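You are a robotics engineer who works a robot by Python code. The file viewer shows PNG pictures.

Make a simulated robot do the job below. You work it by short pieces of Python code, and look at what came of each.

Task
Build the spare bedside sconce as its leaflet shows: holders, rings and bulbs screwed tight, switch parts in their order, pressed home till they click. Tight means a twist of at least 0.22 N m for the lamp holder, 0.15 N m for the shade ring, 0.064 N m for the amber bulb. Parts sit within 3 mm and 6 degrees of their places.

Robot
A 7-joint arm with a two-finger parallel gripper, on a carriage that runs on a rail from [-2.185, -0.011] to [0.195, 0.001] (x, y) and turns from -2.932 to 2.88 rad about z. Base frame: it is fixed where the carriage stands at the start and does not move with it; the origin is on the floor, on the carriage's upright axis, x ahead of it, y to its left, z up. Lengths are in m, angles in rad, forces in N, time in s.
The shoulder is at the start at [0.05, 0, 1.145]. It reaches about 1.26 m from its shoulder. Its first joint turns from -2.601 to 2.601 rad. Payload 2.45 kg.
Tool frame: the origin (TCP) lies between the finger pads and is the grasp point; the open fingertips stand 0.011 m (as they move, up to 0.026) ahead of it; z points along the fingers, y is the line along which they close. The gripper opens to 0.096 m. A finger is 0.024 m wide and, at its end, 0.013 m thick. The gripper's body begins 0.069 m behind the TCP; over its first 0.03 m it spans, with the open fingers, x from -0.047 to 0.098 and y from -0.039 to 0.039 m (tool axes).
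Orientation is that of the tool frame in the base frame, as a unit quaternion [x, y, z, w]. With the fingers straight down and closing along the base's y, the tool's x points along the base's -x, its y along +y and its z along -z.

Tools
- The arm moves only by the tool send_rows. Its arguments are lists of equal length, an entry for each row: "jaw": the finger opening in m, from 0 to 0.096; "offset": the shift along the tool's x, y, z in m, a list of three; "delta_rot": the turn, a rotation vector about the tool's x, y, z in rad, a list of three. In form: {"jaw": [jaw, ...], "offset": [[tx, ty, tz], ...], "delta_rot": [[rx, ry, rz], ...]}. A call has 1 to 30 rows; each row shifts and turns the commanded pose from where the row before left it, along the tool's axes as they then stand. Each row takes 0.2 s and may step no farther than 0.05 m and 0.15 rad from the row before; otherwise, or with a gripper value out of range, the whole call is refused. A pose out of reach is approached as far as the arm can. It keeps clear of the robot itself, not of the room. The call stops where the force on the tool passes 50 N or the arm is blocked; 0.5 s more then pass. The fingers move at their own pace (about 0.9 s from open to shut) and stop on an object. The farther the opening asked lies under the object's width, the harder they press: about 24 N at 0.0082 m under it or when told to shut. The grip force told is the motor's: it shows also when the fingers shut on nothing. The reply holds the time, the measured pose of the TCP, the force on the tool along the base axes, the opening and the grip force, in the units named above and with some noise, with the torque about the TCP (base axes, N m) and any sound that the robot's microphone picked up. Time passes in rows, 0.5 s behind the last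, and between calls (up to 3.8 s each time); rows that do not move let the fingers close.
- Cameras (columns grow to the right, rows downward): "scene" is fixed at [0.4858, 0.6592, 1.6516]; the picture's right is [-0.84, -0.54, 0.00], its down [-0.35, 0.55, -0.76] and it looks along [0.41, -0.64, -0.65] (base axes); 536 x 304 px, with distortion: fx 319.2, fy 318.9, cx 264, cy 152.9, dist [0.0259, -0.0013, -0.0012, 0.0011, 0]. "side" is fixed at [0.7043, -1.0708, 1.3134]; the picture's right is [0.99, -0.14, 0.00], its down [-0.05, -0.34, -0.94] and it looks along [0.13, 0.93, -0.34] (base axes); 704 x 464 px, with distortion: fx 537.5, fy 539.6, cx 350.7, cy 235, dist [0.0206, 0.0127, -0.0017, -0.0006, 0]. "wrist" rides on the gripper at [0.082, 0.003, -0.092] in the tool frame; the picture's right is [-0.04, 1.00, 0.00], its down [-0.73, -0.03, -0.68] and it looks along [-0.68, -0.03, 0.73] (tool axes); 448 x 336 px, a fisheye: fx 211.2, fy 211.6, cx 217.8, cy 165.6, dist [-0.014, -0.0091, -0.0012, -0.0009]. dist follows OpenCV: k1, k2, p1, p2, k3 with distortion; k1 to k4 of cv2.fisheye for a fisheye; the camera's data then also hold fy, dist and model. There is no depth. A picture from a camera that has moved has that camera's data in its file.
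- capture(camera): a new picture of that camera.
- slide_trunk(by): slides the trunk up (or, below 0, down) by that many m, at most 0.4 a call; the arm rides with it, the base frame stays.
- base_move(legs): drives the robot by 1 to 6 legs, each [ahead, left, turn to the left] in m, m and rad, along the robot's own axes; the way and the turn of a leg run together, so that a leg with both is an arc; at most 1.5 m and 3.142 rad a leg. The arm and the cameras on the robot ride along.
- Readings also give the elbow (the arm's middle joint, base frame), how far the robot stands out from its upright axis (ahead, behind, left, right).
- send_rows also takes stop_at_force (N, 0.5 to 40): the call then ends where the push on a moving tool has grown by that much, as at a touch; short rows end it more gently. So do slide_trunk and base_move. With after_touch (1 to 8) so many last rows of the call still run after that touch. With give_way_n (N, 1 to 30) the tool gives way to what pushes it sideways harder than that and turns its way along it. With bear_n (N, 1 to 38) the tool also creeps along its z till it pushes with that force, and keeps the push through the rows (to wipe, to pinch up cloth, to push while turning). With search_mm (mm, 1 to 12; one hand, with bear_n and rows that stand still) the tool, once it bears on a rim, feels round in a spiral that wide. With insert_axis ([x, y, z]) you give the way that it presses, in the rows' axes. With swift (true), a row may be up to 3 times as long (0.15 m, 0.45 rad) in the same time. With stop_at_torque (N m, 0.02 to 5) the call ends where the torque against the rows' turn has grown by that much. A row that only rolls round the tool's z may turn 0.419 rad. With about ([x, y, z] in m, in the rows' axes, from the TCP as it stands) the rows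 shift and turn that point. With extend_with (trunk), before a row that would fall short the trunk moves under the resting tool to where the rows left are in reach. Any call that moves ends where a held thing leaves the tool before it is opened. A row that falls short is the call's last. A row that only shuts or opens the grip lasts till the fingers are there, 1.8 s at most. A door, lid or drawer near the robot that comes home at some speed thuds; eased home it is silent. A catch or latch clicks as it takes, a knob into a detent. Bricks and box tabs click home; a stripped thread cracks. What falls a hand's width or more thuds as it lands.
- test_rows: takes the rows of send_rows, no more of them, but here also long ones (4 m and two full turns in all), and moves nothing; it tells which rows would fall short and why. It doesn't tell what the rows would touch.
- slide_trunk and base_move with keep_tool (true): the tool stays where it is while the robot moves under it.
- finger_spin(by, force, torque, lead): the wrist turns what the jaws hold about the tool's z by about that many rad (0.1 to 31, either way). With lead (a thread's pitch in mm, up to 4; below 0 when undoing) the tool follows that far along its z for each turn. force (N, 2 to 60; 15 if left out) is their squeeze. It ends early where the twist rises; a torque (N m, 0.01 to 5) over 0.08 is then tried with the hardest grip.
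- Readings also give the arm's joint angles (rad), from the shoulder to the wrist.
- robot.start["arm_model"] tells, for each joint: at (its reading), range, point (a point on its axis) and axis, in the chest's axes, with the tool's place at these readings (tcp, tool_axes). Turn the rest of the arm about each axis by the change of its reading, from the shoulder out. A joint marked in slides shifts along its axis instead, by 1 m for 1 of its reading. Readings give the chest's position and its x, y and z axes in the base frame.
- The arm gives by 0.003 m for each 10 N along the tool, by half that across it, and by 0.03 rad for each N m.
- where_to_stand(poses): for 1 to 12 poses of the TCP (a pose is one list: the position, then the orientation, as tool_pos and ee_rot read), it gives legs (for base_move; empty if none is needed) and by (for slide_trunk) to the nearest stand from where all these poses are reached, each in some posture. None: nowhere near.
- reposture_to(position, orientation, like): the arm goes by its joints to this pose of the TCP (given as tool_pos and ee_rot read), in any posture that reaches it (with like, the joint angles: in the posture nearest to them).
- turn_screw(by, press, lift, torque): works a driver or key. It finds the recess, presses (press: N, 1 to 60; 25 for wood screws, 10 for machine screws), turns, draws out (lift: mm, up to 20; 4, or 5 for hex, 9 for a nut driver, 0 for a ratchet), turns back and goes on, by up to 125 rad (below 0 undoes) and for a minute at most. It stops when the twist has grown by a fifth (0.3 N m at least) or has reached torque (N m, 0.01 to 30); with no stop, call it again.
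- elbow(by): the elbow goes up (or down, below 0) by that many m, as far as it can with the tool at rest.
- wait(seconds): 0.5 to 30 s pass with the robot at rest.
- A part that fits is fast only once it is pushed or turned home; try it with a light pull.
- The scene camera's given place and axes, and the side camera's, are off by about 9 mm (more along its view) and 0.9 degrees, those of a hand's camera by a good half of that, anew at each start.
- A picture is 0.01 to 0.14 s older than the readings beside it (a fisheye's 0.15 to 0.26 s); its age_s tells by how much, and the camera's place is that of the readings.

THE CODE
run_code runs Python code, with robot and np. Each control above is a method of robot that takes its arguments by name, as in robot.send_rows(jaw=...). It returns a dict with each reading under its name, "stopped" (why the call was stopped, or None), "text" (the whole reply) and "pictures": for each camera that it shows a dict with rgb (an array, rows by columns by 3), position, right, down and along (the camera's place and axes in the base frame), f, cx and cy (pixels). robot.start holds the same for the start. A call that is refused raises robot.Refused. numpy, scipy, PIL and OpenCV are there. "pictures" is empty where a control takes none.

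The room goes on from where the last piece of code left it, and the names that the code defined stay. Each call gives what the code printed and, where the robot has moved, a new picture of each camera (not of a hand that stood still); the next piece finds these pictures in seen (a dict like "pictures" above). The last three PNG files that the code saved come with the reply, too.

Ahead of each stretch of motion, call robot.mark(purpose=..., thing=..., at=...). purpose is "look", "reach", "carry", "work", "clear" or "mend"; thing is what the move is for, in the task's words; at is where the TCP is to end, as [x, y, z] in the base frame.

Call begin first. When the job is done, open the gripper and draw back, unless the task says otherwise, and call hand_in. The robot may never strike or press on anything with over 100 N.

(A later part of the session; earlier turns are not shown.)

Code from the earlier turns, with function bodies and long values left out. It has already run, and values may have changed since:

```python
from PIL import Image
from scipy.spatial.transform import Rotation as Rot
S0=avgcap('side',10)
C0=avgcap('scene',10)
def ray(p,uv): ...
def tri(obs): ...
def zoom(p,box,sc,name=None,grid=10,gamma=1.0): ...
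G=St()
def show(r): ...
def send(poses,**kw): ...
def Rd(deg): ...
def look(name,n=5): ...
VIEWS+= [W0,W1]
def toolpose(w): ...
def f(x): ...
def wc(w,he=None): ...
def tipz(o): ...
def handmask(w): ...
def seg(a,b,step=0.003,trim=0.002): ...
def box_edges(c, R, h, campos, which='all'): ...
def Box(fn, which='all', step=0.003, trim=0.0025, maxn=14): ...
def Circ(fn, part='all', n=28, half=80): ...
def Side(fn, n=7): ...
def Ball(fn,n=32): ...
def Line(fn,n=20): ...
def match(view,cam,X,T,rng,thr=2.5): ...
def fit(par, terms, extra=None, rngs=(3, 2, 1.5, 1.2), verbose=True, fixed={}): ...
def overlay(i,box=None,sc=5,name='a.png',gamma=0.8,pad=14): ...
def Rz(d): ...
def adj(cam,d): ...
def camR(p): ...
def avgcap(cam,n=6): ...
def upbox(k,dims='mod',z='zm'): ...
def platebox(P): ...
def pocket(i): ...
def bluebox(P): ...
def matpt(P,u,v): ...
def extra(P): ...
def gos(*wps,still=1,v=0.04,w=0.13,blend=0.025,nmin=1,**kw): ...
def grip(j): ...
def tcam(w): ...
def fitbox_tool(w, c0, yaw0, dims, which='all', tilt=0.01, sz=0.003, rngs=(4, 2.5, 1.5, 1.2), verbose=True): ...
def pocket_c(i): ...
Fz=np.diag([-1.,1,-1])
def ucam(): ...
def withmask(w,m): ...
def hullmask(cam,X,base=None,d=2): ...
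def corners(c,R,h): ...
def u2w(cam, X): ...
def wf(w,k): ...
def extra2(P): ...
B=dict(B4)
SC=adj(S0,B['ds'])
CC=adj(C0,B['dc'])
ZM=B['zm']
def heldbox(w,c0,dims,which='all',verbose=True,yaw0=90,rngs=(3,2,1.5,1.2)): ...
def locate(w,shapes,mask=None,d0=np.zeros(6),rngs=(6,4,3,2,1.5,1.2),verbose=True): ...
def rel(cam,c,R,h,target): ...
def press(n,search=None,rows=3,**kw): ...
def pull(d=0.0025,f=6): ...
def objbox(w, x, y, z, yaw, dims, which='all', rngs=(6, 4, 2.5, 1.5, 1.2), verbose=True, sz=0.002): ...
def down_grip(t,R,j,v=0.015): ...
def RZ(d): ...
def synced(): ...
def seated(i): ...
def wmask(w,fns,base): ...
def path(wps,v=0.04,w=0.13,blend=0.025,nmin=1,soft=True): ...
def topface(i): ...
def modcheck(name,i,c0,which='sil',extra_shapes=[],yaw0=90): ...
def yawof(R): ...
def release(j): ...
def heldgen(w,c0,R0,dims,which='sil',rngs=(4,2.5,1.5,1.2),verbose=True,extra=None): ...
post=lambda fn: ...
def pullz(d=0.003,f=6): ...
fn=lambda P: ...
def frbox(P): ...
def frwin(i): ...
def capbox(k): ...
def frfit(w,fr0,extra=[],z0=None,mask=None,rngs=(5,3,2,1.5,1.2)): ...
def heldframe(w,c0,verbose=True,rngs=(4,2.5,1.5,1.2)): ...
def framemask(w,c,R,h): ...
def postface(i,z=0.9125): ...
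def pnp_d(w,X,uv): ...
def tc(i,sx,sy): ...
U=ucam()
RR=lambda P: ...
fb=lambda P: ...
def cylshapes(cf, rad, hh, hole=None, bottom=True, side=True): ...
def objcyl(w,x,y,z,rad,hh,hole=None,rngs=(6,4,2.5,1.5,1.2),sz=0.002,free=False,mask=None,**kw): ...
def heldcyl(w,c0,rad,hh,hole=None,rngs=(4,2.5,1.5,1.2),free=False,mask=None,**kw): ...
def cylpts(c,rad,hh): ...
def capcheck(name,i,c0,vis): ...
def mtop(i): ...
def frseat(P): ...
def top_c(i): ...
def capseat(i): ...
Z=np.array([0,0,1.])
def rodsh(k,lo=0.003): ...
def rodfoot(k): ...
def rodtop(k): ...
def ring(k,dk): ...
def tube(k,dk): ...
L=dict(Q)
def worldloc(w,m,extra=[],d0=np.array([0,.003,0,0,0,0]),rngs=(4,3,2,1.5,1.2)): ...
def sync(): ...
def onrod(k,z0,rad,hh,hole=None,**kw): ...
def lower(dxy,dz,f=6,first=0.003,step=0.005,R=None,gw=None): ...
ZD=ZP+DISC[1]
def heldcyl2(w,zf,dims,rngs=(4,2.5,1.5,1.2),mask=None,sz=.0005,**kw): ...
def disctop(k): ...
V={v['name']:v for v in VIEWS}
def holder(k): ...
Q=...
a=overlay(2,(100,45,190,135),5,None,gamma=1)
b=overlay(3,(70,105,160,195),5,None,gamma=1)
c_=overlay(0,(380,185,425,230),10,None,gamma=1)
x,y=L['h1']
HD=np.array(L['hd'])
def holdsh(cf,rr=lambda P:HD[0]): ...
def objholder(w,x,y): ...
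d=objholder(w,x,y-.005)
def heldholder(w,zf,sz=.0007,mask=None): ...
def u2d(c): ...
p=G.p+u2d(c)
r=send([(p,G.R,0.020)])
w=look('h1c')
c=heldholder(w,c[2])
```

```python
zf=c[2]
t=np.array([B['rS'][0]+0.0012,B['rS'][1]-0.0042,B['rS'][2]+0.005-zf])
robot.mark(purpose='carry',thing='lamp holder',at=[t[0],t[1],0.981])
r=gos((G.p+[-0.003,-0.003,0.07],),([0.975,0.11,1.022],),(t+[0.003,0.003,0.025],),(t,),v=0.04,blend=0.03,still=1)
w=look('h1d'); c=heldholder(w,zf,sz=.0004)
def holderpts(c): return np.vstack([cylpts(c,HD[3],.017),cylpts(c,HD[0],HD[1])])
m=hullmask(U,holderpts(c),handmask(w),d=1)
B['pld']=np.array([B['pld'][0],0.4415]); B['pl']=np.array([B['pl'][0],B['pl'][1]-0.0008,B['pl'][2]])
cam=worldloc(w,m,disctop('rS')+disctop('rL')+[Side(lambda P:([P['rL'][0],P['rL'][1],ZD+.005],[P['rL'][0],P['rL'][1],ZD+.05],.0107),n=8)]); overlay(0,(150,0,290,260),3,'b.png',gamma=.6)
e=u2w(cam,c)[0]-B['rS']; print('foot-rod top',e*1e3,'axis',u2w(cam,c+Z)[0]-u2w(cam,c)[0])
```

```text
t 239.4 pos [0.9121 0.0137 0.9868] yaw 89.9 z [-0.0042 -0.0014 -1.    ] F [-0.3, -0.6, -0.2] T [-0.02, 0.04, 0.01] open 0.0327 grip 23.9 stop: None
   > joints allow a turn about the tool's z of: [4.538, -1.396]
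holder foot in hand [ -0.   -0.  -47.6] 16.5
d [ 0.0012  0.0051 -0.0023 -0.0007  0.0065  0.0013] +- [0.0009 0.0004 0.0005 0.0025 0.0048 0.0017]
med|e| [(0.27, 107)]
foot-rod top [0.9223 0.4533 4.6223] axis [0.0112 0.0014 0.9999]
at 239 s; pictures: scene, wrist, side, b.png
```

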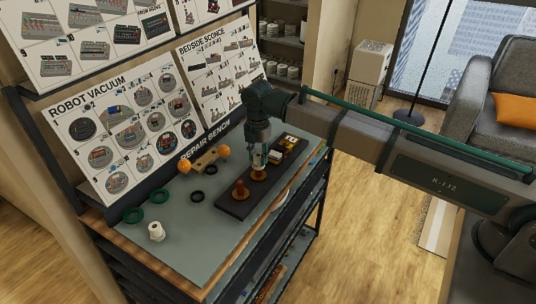

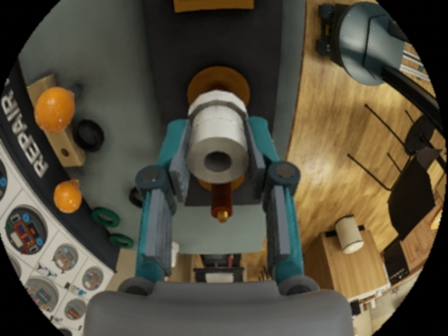

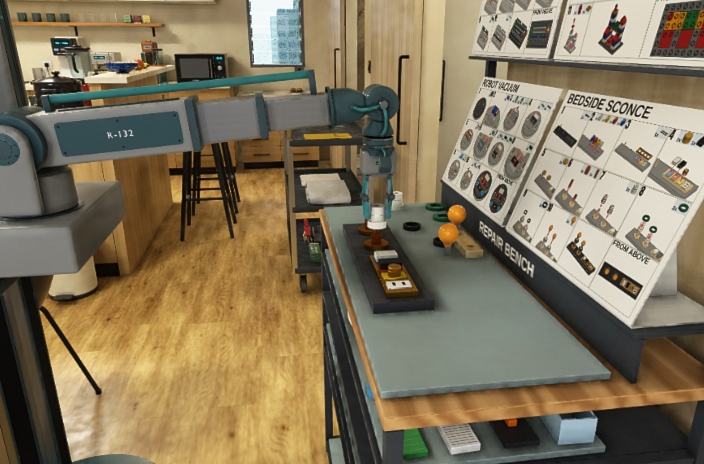

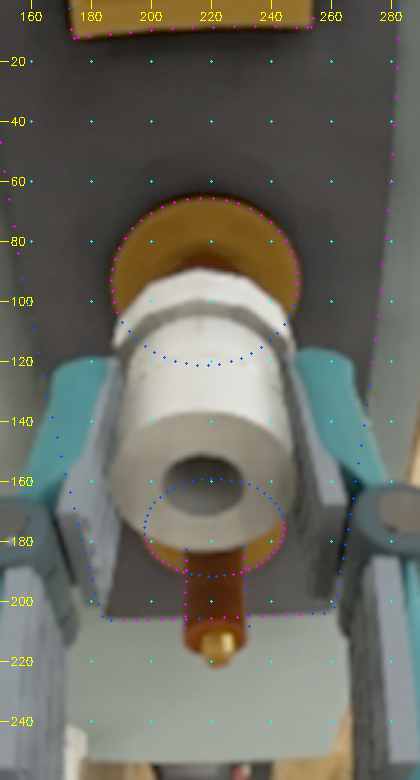

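```python
robot.mark(purpose='work',thing='lamp holder',at=[t[0],t[1],0.971])
r=lower([-0.0007,-0.0004],0.013,f=3,first=0.002,step=0.002)
w=look('h1e'); cam=worldloc(w,m,disctop('rS')+disctop('rL')); e=u2w(cam,c)[0]-B['rS']; print('foot-rod top',e*1e3)
S=avgcap('side',6); zoom(S,(355,195,400,255),10,'a.png',gamma=0.7)
```

```text
t 241.2 pos [0.912  0.0143 0.9788] yaw 89.9 z [-0.0042 -0.0014 -1.    ] F [0.0, 0.9, 0.0] T [0.02, -0.05, -0.02] open 0.0327 grip 23.8 stop: stopped in row 6: the force on the tool changed by as much as was asked; the commanded pose now lies on the row's line, as far along as the tool got
   > joints allow a turn about the tool's z of: [4.538, -1.396]
   > stopped in row 6: the force on the tool changed by as much as was asked; the commanded pose now lies on the row's line, as far along as the tool got
sank 0.008000000000000007
d [ 0.0007  0.0041 -0.0022  0.0011  0.0046 -0.0004] +- [0.0009 0.0004 0.0005 0.0024 0.0049 0.0018]
med|e| [(0.23, 95)]
foot-rod top [ 0.2919  0.2744 -3.8654]
at 241 s; pictures: scene, wrist, side, a.png
```

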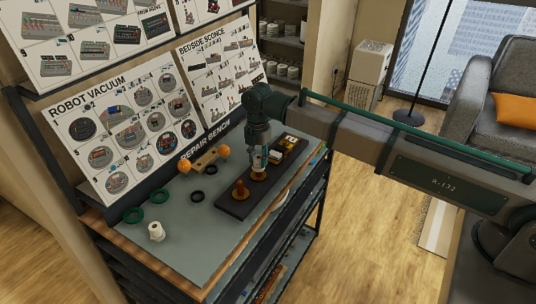

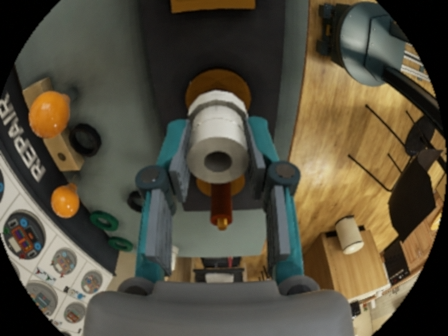

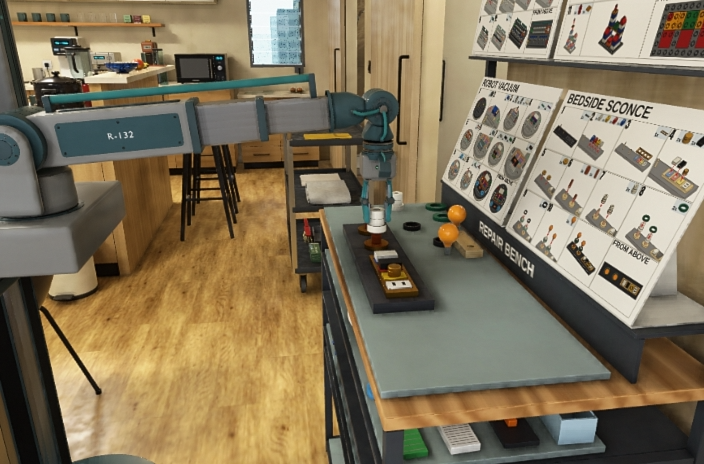

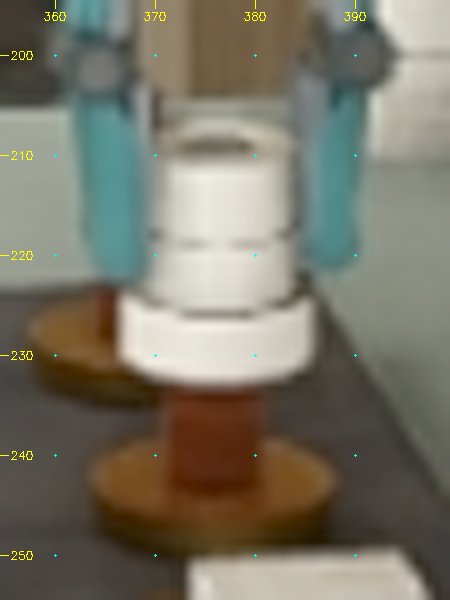

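```python
def twist(total,step=0.3,**kw):
    n=int(np.ceil(abs(total)/step)); ps=[(G.p,G.R*Rot.from_rotvec([0,0,total*(i+1)/n]),G.jaw) for i in range(n)]
    z0=G.last['tool_pos'][2]; r=send(ps,**kw); print('sank',z0-r['tool_pos'][2],'q7',r['joint angles'][6]); return r
def sidez(name=None):
    # height of the holder on the short/long rod from the side camera
    pass
S_a=S
r=twist(4.3,bear_n=4,stop_at_torque=0.15)
w=look('h1f'); S=avgcap('side',6); zoom(S,(355,195,400,255),10,'a.png',gamma=0.7)
```

```text
t 244.9 pos [0.9108 0.0137 0.9772] yaw -156.1 z [ 0.0004 -0.002  -1.    ] F [-2.4, -1.6, 3.1] T [-0.01, 0.02, 0.06] open 0.0327 grip 23.8 stop: None
   > joints allow a turn about the tool's z of: [0.175, -5.76]
sank 0.0016000000000000458 q7 2.745
at 245 s; pictures: scene, wrist, side, a.png
```

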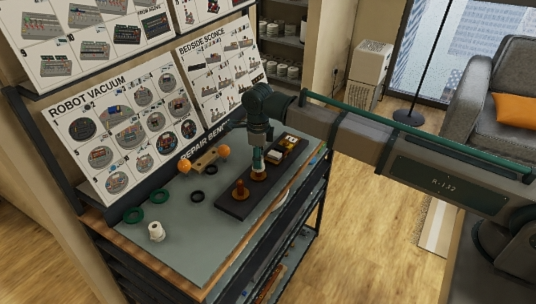

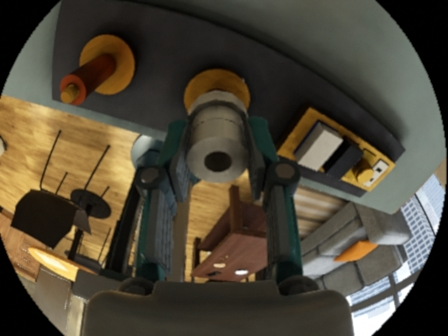

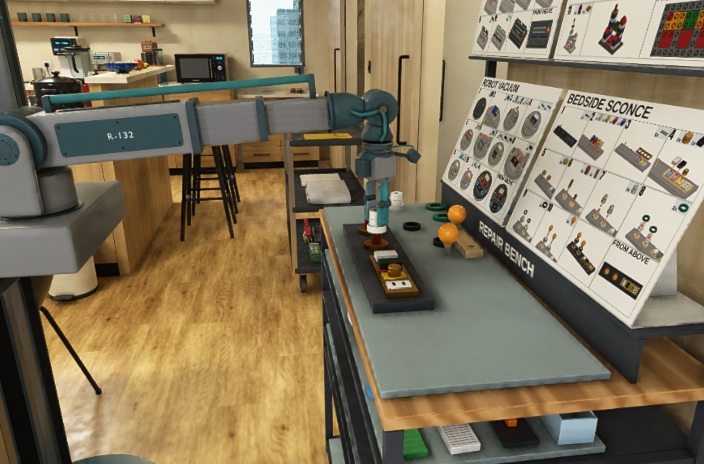

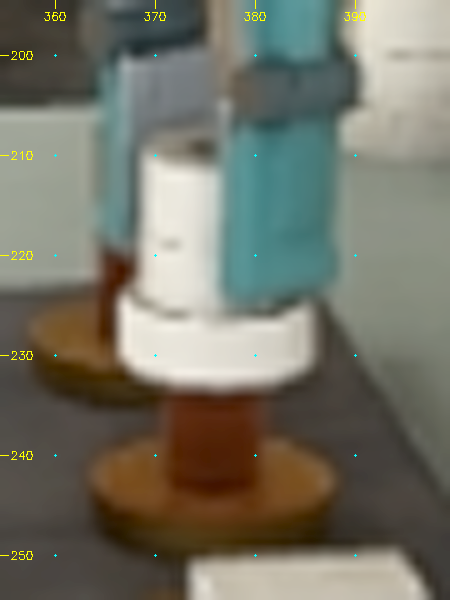

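```python
def edge_row(S,cols,r0,r1,ch=2):
    pr=S['f32'][r0:r1,cols[0]:cols[1],ch].mean(1); pr=(pr/255)**2.2; hi,lo=pr[:2].mean(),pr[-2:].mean(); return r0-0.5+((pr-lo)/(hi-lo)).sum()
a_,b_=edge_row(S_a,(373,379),229,238),edge_row(S,(373,379),229,238); print(a_,b_)
def z_at(u,v,y):
    d=ray(SC,(u,v))[0]; return (SC['position']+d*(y-SC['position'][1])/d[1])[2]
print([z_at(376,v,B['rS'][1]-0.0205) for v in (a_,b_)], 'sleeve top',ZD+0.0237)
print('on the mat',z_at(404.5,edge_row(S0,(402,404),217,224,2),L['h1'][1]-.0205))
```

```text
232.47746 232.92838
[np.float64(0.9299508789910124), np.float64(0.9289159866063618)] sleeve top 0.9224441488520874
on the mat 0.8727766856360775
at 245 s; pictures: none, as the robot has not moved
```

```python
def spin(by,torque,lead,force=15):
    z0=G.last['tool_pos'][2]
    r=robot.finger_spin(by=by,force=force,torque=torque,lead=lead); G.last=r; sync(); G.jaw=r['opening']; show(r); print('sank',z0-r['tool_pos'][2],'q7',r['joint angles'][6]); return r
r=spin(31,0.30,1.5)
w=look('h1g'); S=avgcap('side',6); zoom(S,(355,195,400,255),10,'a.png',gamma=0.7); print(z_at(376,edge_row(S,(373,379),231,241),B['rS'][1]-0.0205))
```

```text
t 311.6 pos [0.9118 0.0128 0.9733] yaw -145.7 z [-0.0016  0.012  -0.9999] F [-0.1, -0.4, 0.4] T [-0.01, -0.01, -0.01] open 0.0488 grip 0.0 stop: None
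   > mean force: [0.05, 0.19, 0.03]
   > fingers rolled: 18.675
   > strokes: 7
sank 0.0038999999999999035 q7 2.56
0.9241810665062666
at 312 s; pictures: scene, wrist, side, a.png
```

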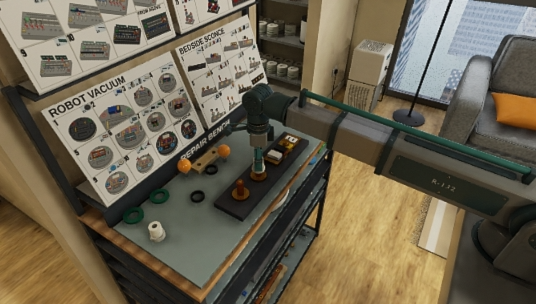

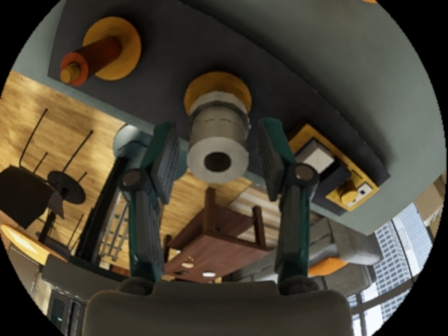

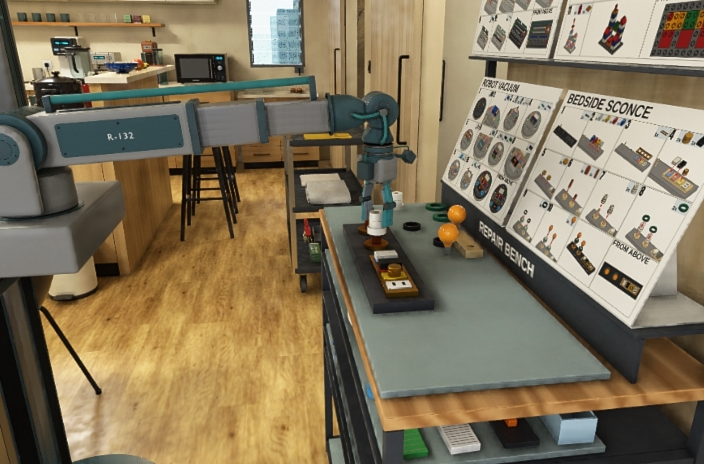

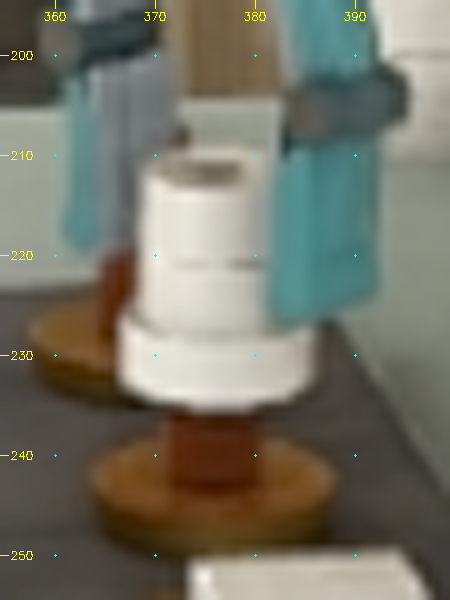

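```python
r=spin(14,0.30,1.5); print(r['text'])
w=look('h1h'); S=avgcap('side',6); print(z_at(376,edge_row(S,(373,379),231,241),B['rS'][1]-0.0205))
```

```text
t 333.8 pos [0.9116 0.0127 0.9731] yaw -56.1 z [-0.0032  0.0153 -0.9999] F [0.9, -0.5, 0.0] T [0.01, -0.01, -0.01] open 0.0493 grip 0.2 stop: the twist at the wrist rose to the torque asked for
   > mean force: [0.13, 0.05, -0.19]
   > fingers rolled: 2.217
   > strokes: 3
   > stopped: the twist at the wrist rose to the torque asked for
sank 0.000200000000000089 q7 0.995
time: 333.8
tool_pos: [0.9116, 0.0127, 0.9731]
ee_rot: [0.47, 0.883, 0.006, -0.005]
force: [0.9, -0.5, 0.0]
mean force: [0.13, 0.05, -0.19]
ft_torque: [0.01, -0.01, -0.01]
opening: 0.0493
gripper_force: 0.2
joint angles: [-0.016, 1.637, 0.106, 0.106, 0.014, -1.639, 0.995]
elbow: [0.8129, 0.01, 1.1822]
trunk travel left (down, up): [-0.65, 0.06]
robot x, y, heading: [0.1895, -0.0008, 0.003]
stands out: [0.766, 2.586, 0.299, 0.218]
chest position: [0.1903, -0.0005, 1.1455]
chest axes: [[1.0, -0.0023, 0.0], [0.0023, 1.0, 0.0], [0.0, 0.0, 1.0]]
fingers rolled: 2.217
strokes: 3
stopped: the twist at the wrist rose to the torque asked for
0.9229655982276557
at 334 s; pictures: scene, wrist, side
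```

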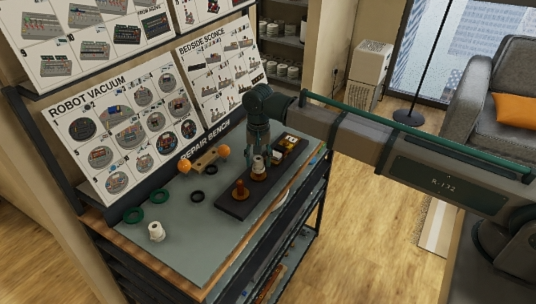

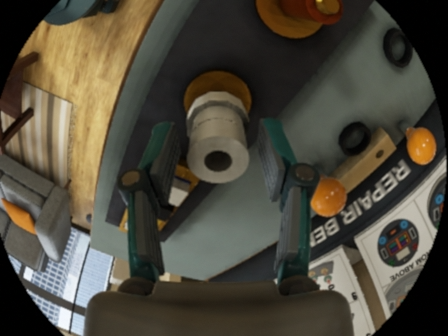

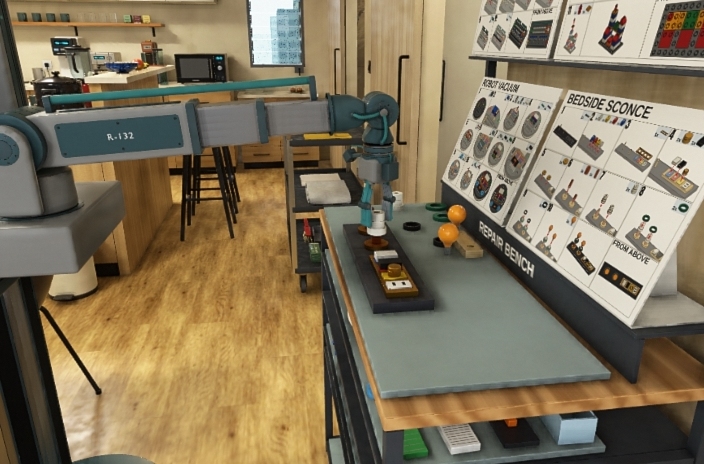

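```python
x,y=L['h2']
robot.mark(purpose='clear',thing='lamp holder',at=list(G.p+[0,0,0.04]))
G.jaw=0.048
robot.mark(purpose='reach',thing='second lamp holder',at=[x,y,0.918])
r=gos((G.p+[0,0,0.045],Rd(-52)),([x-0.005,y-0.02,1.01],Rd(88),0.048),([x+0.001,y-0.0055,0.955],Rd(90)),still=1,blend=0.03,w=0.145)
w=look('h2a'); d=objholder(w,x,y-.005); overlay(0,sc=4)
```

```text
t 338.9 pos [1.0329 0.354  0.9545] yaw 89.8 z [ 0.0057 -0.     -1.    ] F [0.3, 0.2, 0.6] T [0.02, 0.0, 0.0] open 0.0477 grip 0.1 stop: None
   > joints allow a turn about the tool's z of: [4.014, -1.745]
foot - tcp [ -0.8  -0.3 -84.7] 0.016453651188880383 [1.0314 0.3534 0.8687]
at 339 s; pictures: scene, wrist, side, a.png
```

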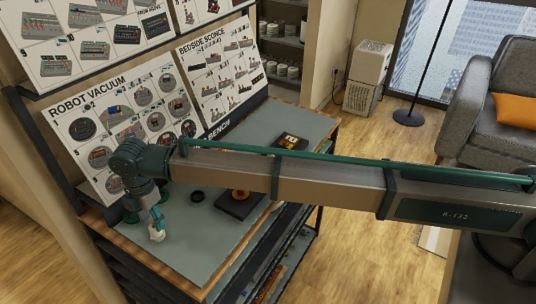

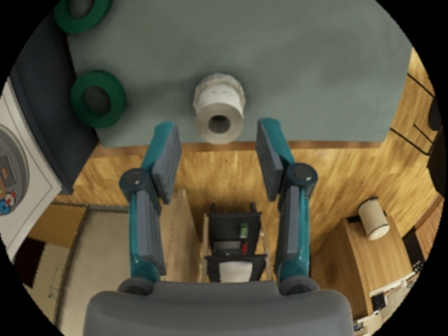

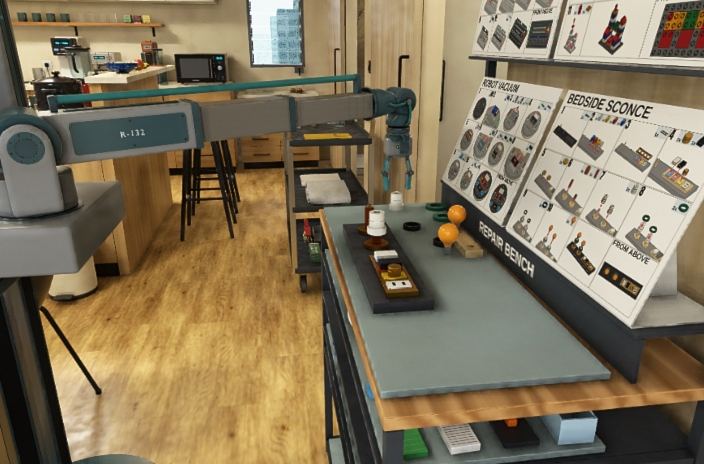

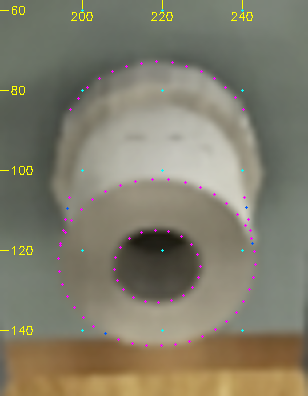

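```python
r=down_grip(G.p+[d[0]+0.0003,d[1],d[2]+0.0500],G.R,0.020,v=0.018)
assert 0.030<r['opening']<0.036
w=look('h2b'); c=heldholder(w,-0.049); zf=c[2]
B['rL']=np.array([0.9113,0.1172,0.9587])
t=np.array([B['rL'][0]+0.0015,B['rL'][1]-0.0042,B['rL'][2]+0.005-zf])
robot.mark(purpose='carry',thing='second lamp holder',at=[t[0],t[1],1.005])
r=gos((G.p+[-0.003,-0.003,0.07],),(t+[0.02,0.04,0.022],),(t+[0,0,0.018],),(t,),v=0.04,blend=0.03,still=1)
w=look('h2c'); c=heldholder(w,zf,sz=.0004)
m=hullmask(U,holderpts(c),handmask(w),d=1)
ZH={'rS':0.9228+HD[1],'rL':0.9228+0.0262+HD[1]}
def holdertop(k): return [Circ(lambda P:([P[k][0],P[k][1],ZH[k]],HD[0]),n=40),Circ(lambda P:([P[k][0],P[k][1],ZH[k]],HD[2]),n=20)]
cam=worldloc(w,m,disctop('rL')+holdertop('rS')); overlay(0,(150,0,290,180),4,'b.png',gamma=.6)
e=u2w(cam,c)[0]-B['rL']; print('foot-rod top',e*1e3,'axis',u2w(cam,c+Z)[0]-u2w(cam,c)[0])
S=avgcap('side',6); zoom(S,(348,175,393,235),10,'a.png',gamma=0.7)
```

```text
t 340.9 pos [1.0342 0.3529 0.9183] yaw 89.8 z [ 0.0057 -0.     -1.    ] F [-0.5, -0.2, 0.1] T [0.02, -0.03, -0.01] open 0.0327 grip 24.0 stop: None
   > joints allow a turn about the tool's z of: [4.014, -1.745]
holder foot in hand [ -0.2   0.8 -48.7] 16.5
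t 344.4 pos [0.9123 0.113  1.0123] yaw 89.8 z [-0.0014 -0.0014 -1.    ] F [0.2, -0.7, -0.2] T [0.0, 0.02, -0.01] open 0.0327 grip 24.3 stop: None
   > joints allow a turn about the tool's z of: [4.363, -1.571]
holder foot in hand [ -0.5  -0.1 -48.3] 16.4
d [ 0.0003  0.004  -0.0036  0.003   0.0061 -0.003 ] +- [0.0013 0.0013 0.0007 0.0065 0.0062 0.0038]
med|e| [(0.1, 49)]
foot-rod top [ 0.43   -0.4479  0.9897] axis [0.0069 0.001  1.    ]
at 344 s; pictures: scene, wrist, side, b.png, a.png
```

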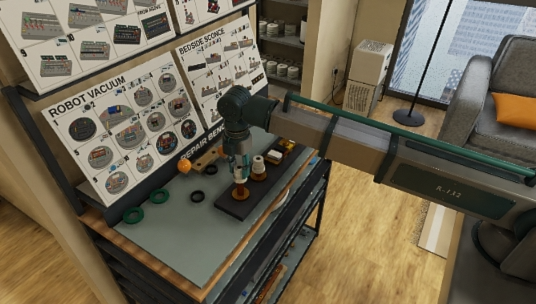

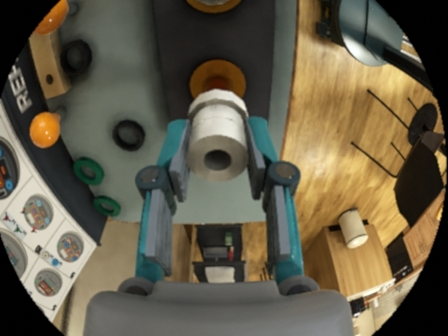

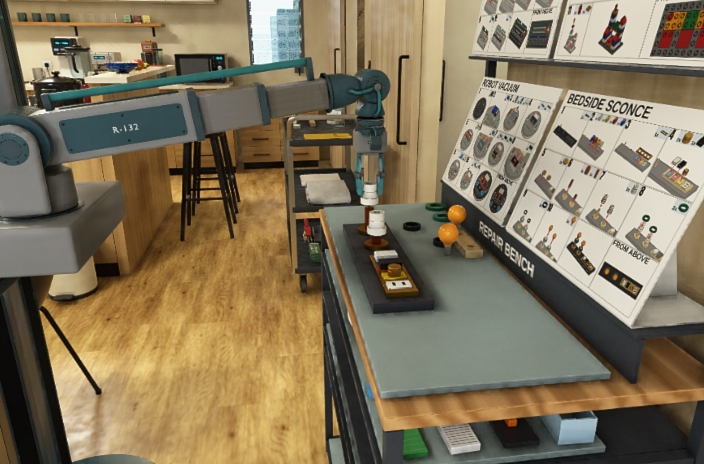

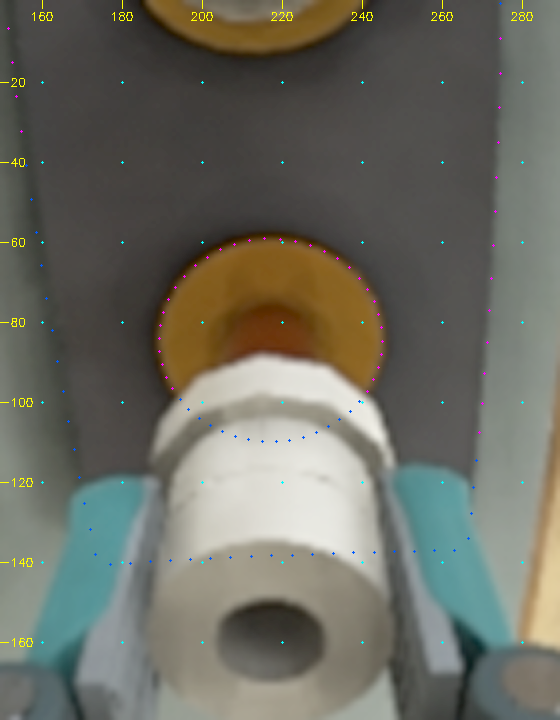

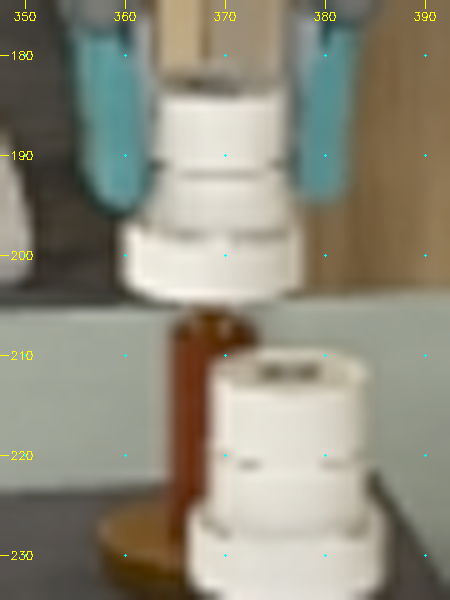

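```python
robot.mark(purpose='work',thing='second lamp holder',at=[t[0],t[1],0.998])
r=lower([-0.0005,0.0009],0.013,f=3,first=0.002,step=0.002)
S_a=avgcap('side',6); za=z_at(368.5,edge_row(S_a,(364,368),204,212),B['rL'][1]-0.0205); print('foot',za,r['tool_pos'][2]+zf)
assert r['tool_pos'][2]+zf<0.9585
r=twist(4.2,bear_n=4,stop_at_torque=0.15)
S=avgcap('side',6); print('foot',z_at(368.5,edge_row(S,(364,368),204,212),B['rL'][1]-0.0205))
Image.fromarray(np.hstack([zoom(s_,(348,175,393,235),8,None,gamma=0.7) for s_ in (S_a,S)])).save('a.png')
```

```text
t 346.0 pos [0.9118 0.1142 1.0047] yaw 89.8 z [-0.0014 -0.0014 -1.    ] F [0.3, 0.0, 0.5] T [0.02, -0.01, 0.0] open 0.0327 grip 24.4 stop: stopped in row 6: the force on the tool changed by as much as was asked; the commanded pose now lies on the row's line, as far along as the tool got
   > joints allow a turn about the tool's z of: [4.363, -1.571]
   > stopped in row 6: the force on the tool changed by as much as was asked; the commanded pose now lies on the row's line, as far along as the tool got
sank 0.007600000000000051
foot 0.9568219644838412 0.9560148603654145
t 349.7 pos [0.9115 0.1118 1.0035] yaw -150.9 z [ 0.0019  0.0005 -1.    ] F [-0.9, -3.0, 2.4] T [0.01, -0.03, -0.02] open 0.0327 grip 23.7 stop: None
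   > joints allow a turn about the tool's z of: [0.175, -5.76]
sank 0.0011999999999998678 q7 2.8
foot 0.9558339806910506
at 350 s; pictures: scene, wrist, side, a.png
```

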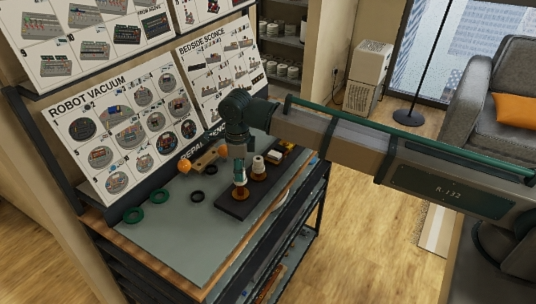

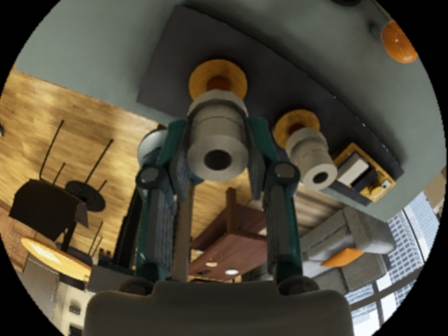

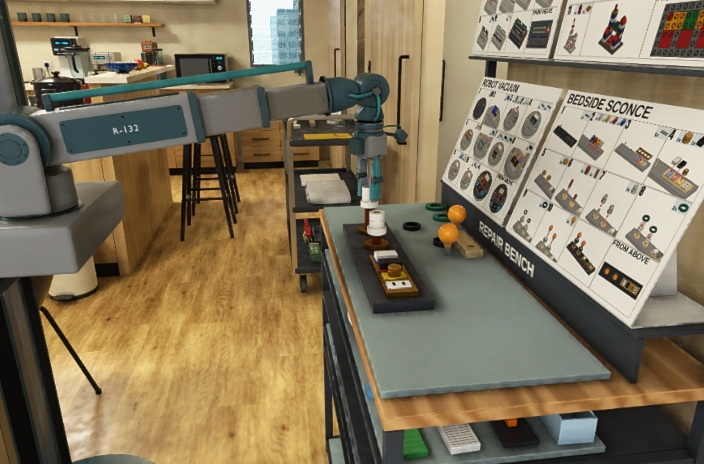

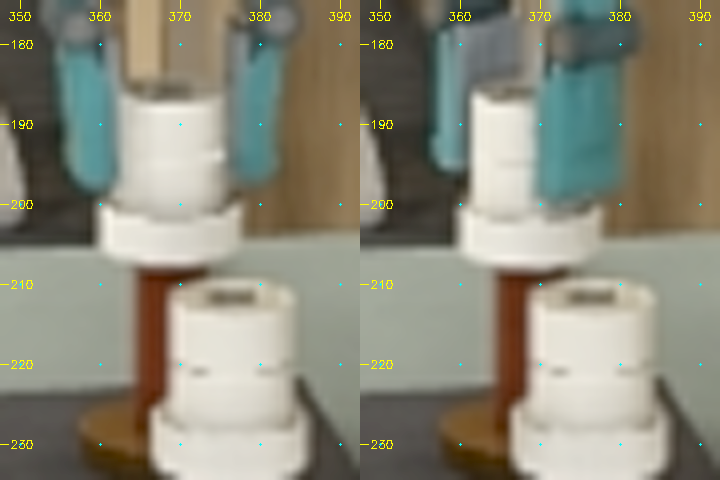

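```python
r=spin(31,0.30,1.6)
S=avgcap('side',6); print('foot',z_at(368.5,edge_row(S,(364,367),206,214),B['rL'][1]-0.0205))
if not r['stopped']:
    r=spin(14,0.30,1.6)
    S=avgcap('side',6); print('foot',z_at(368.5,edge_row(S,(364,367),206,214),B['rL'][1]-0.0205))
w=look('h2d'); zoom(S,(348,175,393,255),8,'a.png',gamma=0.7)
```

```text
t 416.5 pos [0.9122 0.1134 0.9983] yaw -140.5 z [-0.005  -0.0039 -1.    ] F [-1.1, -0.4, 0.7] T [0.02, 0.01, -0.02] open 0.049 grip 0.0 stop: None
   > mean force: [0.27, -0.23, -0.05]
   > fingers rolled: 18.675
   > strokes: 7
sank 0.0052000000000000934 q7 2.62
foot 0.9510213553399698
t 438.6 pos [0.912  0.1134 0.9979] yaw -56.5 z [-0.0022 -0.0125 -0.9999] F [-0.8, 0.1, -0.2] T [0.0, -0.01, 0.01] open 0.0498 grip 0.1 stop: the twist at the wrist rose to the torque asked for
   > mean force: [-0.18, -0.13, 0.02]
   > fingers rolled: 2.217
   > strokes: 3
   > stopped: the twist at the wrist rose to the torque asked for
sank 0.00039999999999995595 q7 1.155
foot 0.9500979511456134
at 439 s; pictures: scene, wrist, side, a.png
```

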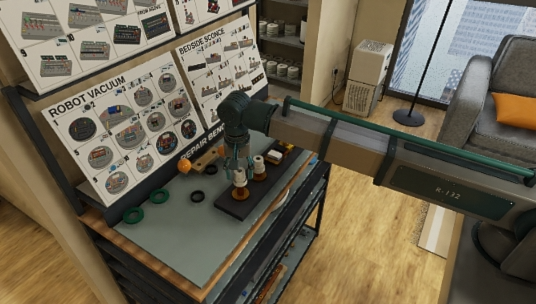

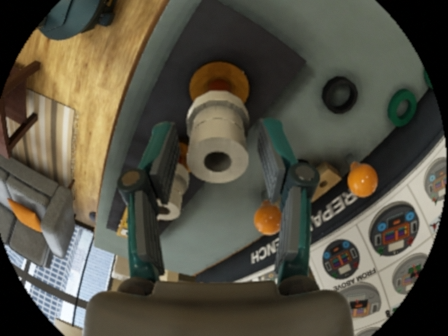

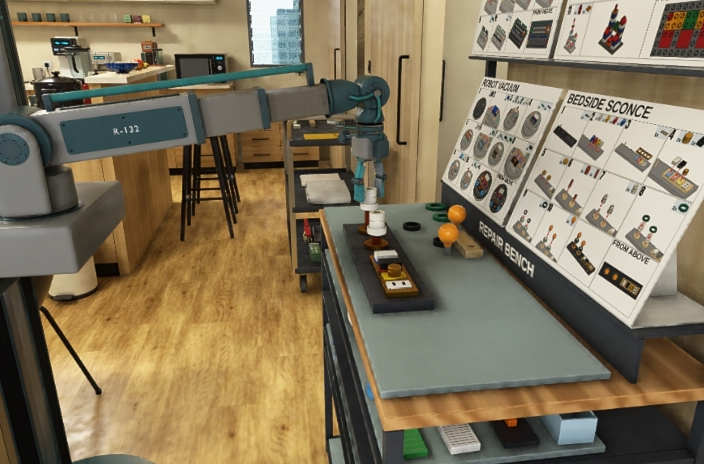

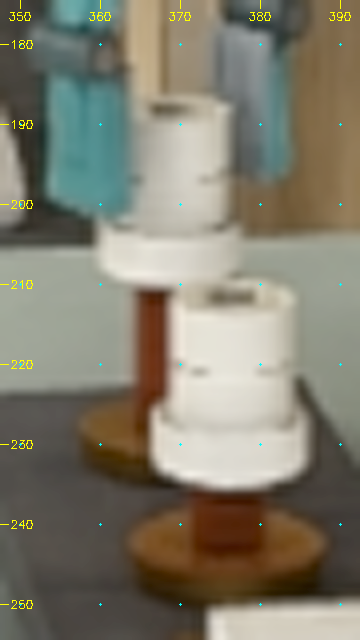

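```python
print('left leaflet bottom far',tri([(SC,(441.3,181)),(CC,(108.5,206.5))]), 'top',tri([(SC,(484.5,77)),(CC,(41.5,110.5))]))
ZH={'rS':0.9700,'rL':0.9970}
x,y=L['g1']; TL=6
Rg=Rot.from_euler('y',-TL,degrees=True)*Rd(0); print(Rg.apply([0,0,1]))
robot.mark(purpose='clear',thing='second lamp holder',at=list(G.p+[0,0,0.04]))
G.jaw=0.050
robot.mark(purpose='reach',thing='green ring',at=[x-0.005,y,0.896])
r=gos((G.p+[0,0,0.042],Rd(-54)),([x-0.04,y-0.015,1.01],Rg,0.072),([x-0.006,y-0.005,0.925],),still=1,blend=0.03)
w=look('g1a'); d=objcyl(w,x,y-.005,ZM,.0293,.009,.0175,free=True,side=False,sz=.001); overlay(0,sc=4)
```

```text
left leaflet bottom far (array([1.1738, 0.3902, 0.9381]), [array([ 0.1, -0.1]), array([0.1, 0.1])]) top (array([1.2792, 0.3921, 1.224 ]), [array([-0.2,  0.4]), array([-0.3, -0.4])])
[ 0.1045  0.     -0.9945]
t 442.2 pos [1.1339 0.2444 0.9249] yaw -0.1 z [ 0.1038  0.0019 -0.9946] F [0.7, 0.3, -0.2] T [-0.01, -0.01, -0.01] open 0.0715 grip 0.1 stop: None
   > joints allow a turn about the tool's z of: [2.618, -3.142]
foot - tcp [  6.1  -0.2 -56.7] r,h,ri [29.3  9.3 17.1] foot [1.139  0.2431 0.8695]
at 442 s; pictures: scene, wrist, side, a.png
```

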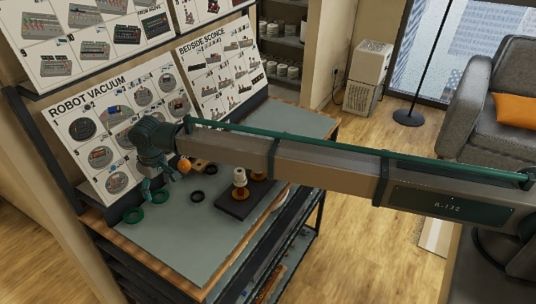

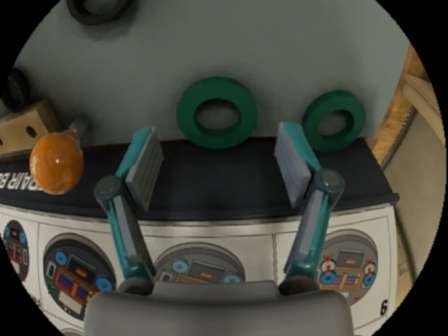

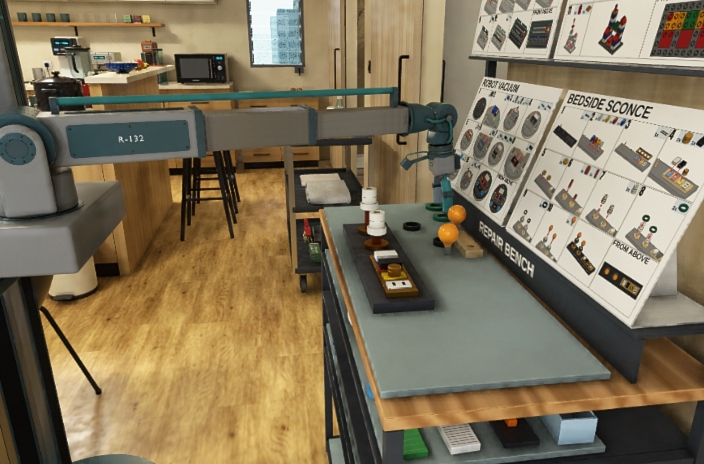

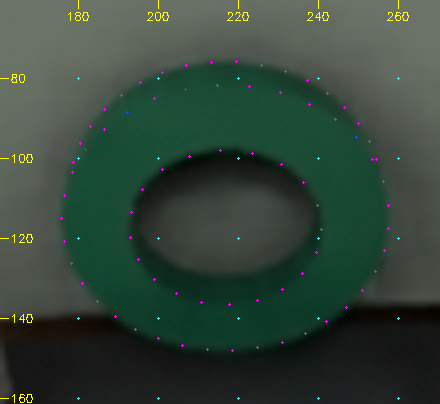

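```python
GR=(.0293,.0092,.0172)
r=down_grip(G.p+[0.001,d[1],d[2]+0.0280],G.R,0.046)
assert 0.055<r['opening']<0.062
w=look('g1b'); dg=objcyl(w,*(toolpose(w)[0][:2]+[0.005,0]),ZM,*GR,side=False,sz=.001,rngs=(4,2.5,1.5,1.2))
t=np.array([B['rS'][0]+0.001,B['rS'][1]-0.0042,ZH['rS']+0.005])-dg
robot.mark(purpose='carry',thing='green ring',at=[t[0],t[1],0.966])
r=gos((G.p+[-0.025,0,0.09],),([1.0,0.09,1.035],),(t+[0.005,0,0.025],),(t,),v=0.04,blend=0.035,still=1)
def ringrel(name,k,dims,dg,hole=True):
    w=look(name); p,R=toolpose(w); cam0=wc(w)
    P=fit(dict(c=(p+dg,[.002,.002,.0005]),r=(dims[0],.0004),ri=(dims[2],.0004)),[(w,lambda P:cam0,cylshapes(lambda P:P['c'],lambda P:P['r'],lambda P:dims[1],lambda P:P['ri'],side=False))],rngs=(3,2,1.5,1.2),verbose=False)
    a=overlay(0,(150,70,290,200),4,None); c=P['c']
    m=hullmask(cam0,cylpts(c,dims[0],dims[1]),handmask(w),d=1)
    o='rL' if k=='rS' else 'rS'
    cam=worldloc(w,m,disctop('rS')+disctop('rL')+holdertop(o)+[Box(capseat(2),'sil')]); b=overlay(0,(50,0,420,250),3,None,gamma=.6)
    cw_=(c-cam0['position'])@camR(cam0).T@camR(cam)+cam['position']; e=cw_-[B[k][0],B[k][1],ZH[k]]; print('in hand',(c-p)*1e3,'foot-holder top',e*1e3)
    Image.fromarray(a).save('a.png'); Image.fromarray(b).save('b.png'); return w,e
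w,e=ringrel('g1c','rS',GR,dg)
```

```text
t 444.1 pos [1.1348 0.2439 0.8984] yaw -0.1 z [ 0.1038  0.0039 -0.9946] F [-0.5, 1.0, -0.2] T [0.0, -0.02, 0.02] open 0.0575 grip 24.2 stop: None
   > joints allow a turn about the tool's z of: [2.618, -3.142]
foot - tcp [  4.1   0.1 -26.4] r,h,ri [29.3  9.2 17.2] foot [1.1395 0.2433 0.8709]
t 447.7 pos [0.9076 0.0132 1.003 ] yaw -0.1 z [ 0.1038  0.0019 -0.9946] F [0.2, 0.0, -1.1] T [0.0, -0.02, 0.02] open 0.0575 grip 24.2 stop: None
   > joints allow a turn about the tool's z of: [2.967, -2.967]
d [-0.0009  0.0038  0.0009 -0.0028  0.0023 -0.0012] +- [0.0003 0.0003 0.0001 0.0009 0.0015 0.0007]
med|e| [(0.28, 367)]
in hand [  3.8801   0.1897 -26.5693] foot-holder top [-0.3035  0.3209  6.2764]
at 448 s; pictures: scene, wrist, side, a.png, b.png
```

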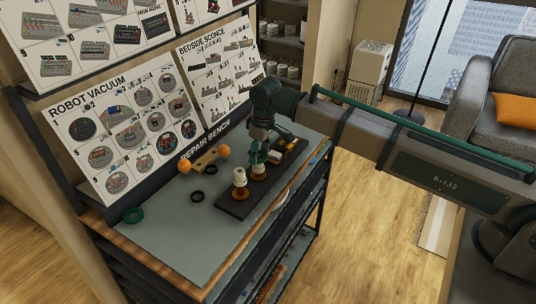

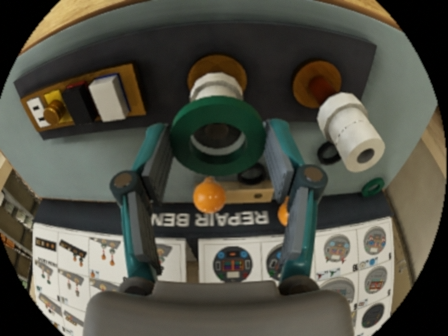

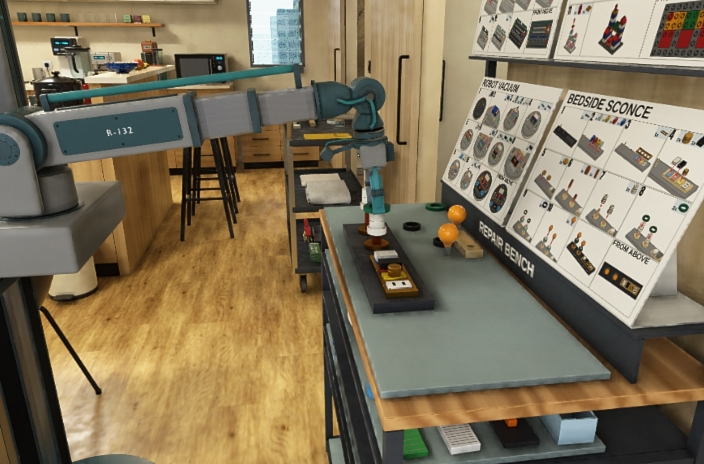

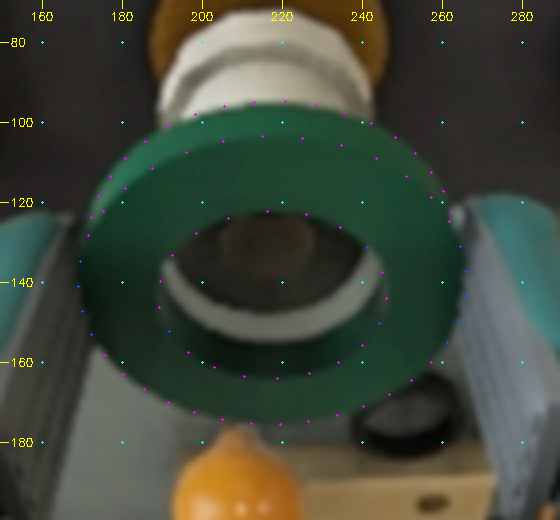

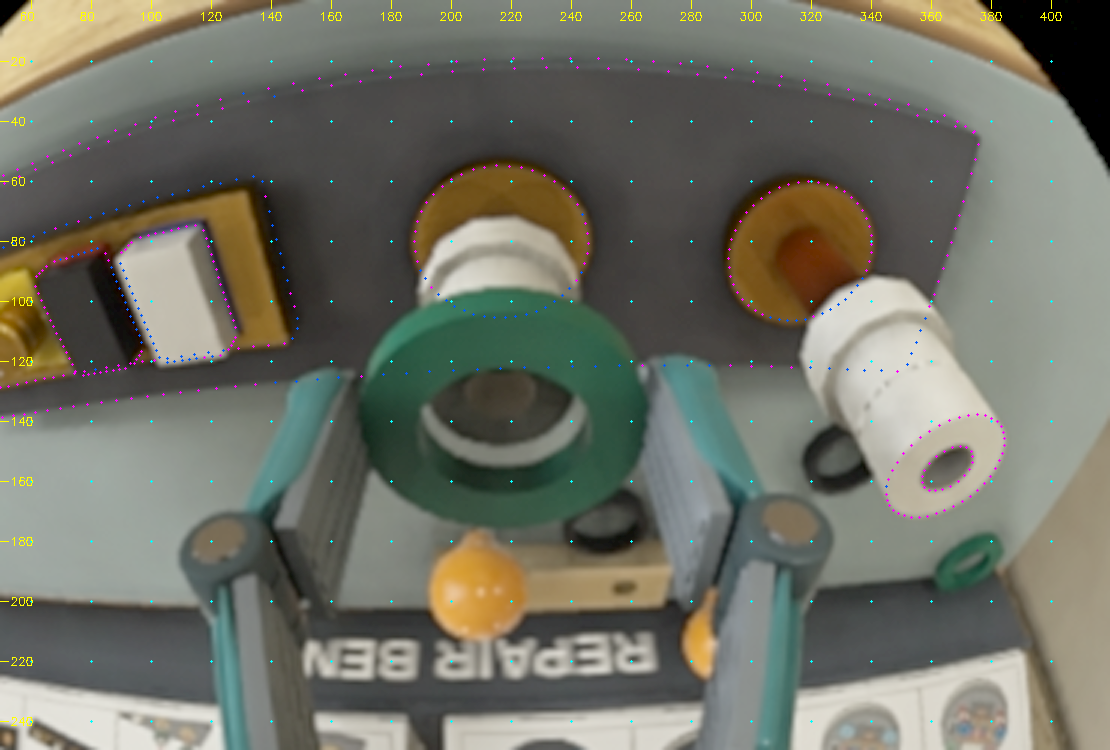

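```python
robot.mark(purpose='work',thing='green ring',at=[t[0],t[1],0.966])
r=lower([0.0003,-0.0002],0.043,f=6,first=0.003)
w=look('g1d'); S=avgcap('side',6); a=zoom(w,(150,70,290,220),4,None,grid=0,gamma=0.7); b=zoom(S,(350,195,400,255),10,None,gamma=0.7); Image.fromarray(np.hstack([a,b])).save('a.png')
```

```text
t 450.2 pos [0.9088 0.0139 0.9658] yaw -0.1 z [ 0.1038  0.0019 -0.9946] F [0.2, 0.1, 0.8] T [0.03, 0.01, 0.02] open 0.0575 grip 23.6 stop: stopped in row 9: the force on the tool changed by as much as was asked; the commanded pose now lies on the row's line, as far along as the tool got
   > joints allow a turn about the tool's z of: [2.967, -2.967]
   > stopped in row 9: the force on the tool changed by as much as was asked; the commanded pose now lies on the row's line, as far along as the tool got
sank 0.0371999999999999
at 450 s; pictures: scene, wrist, side, a.png
```

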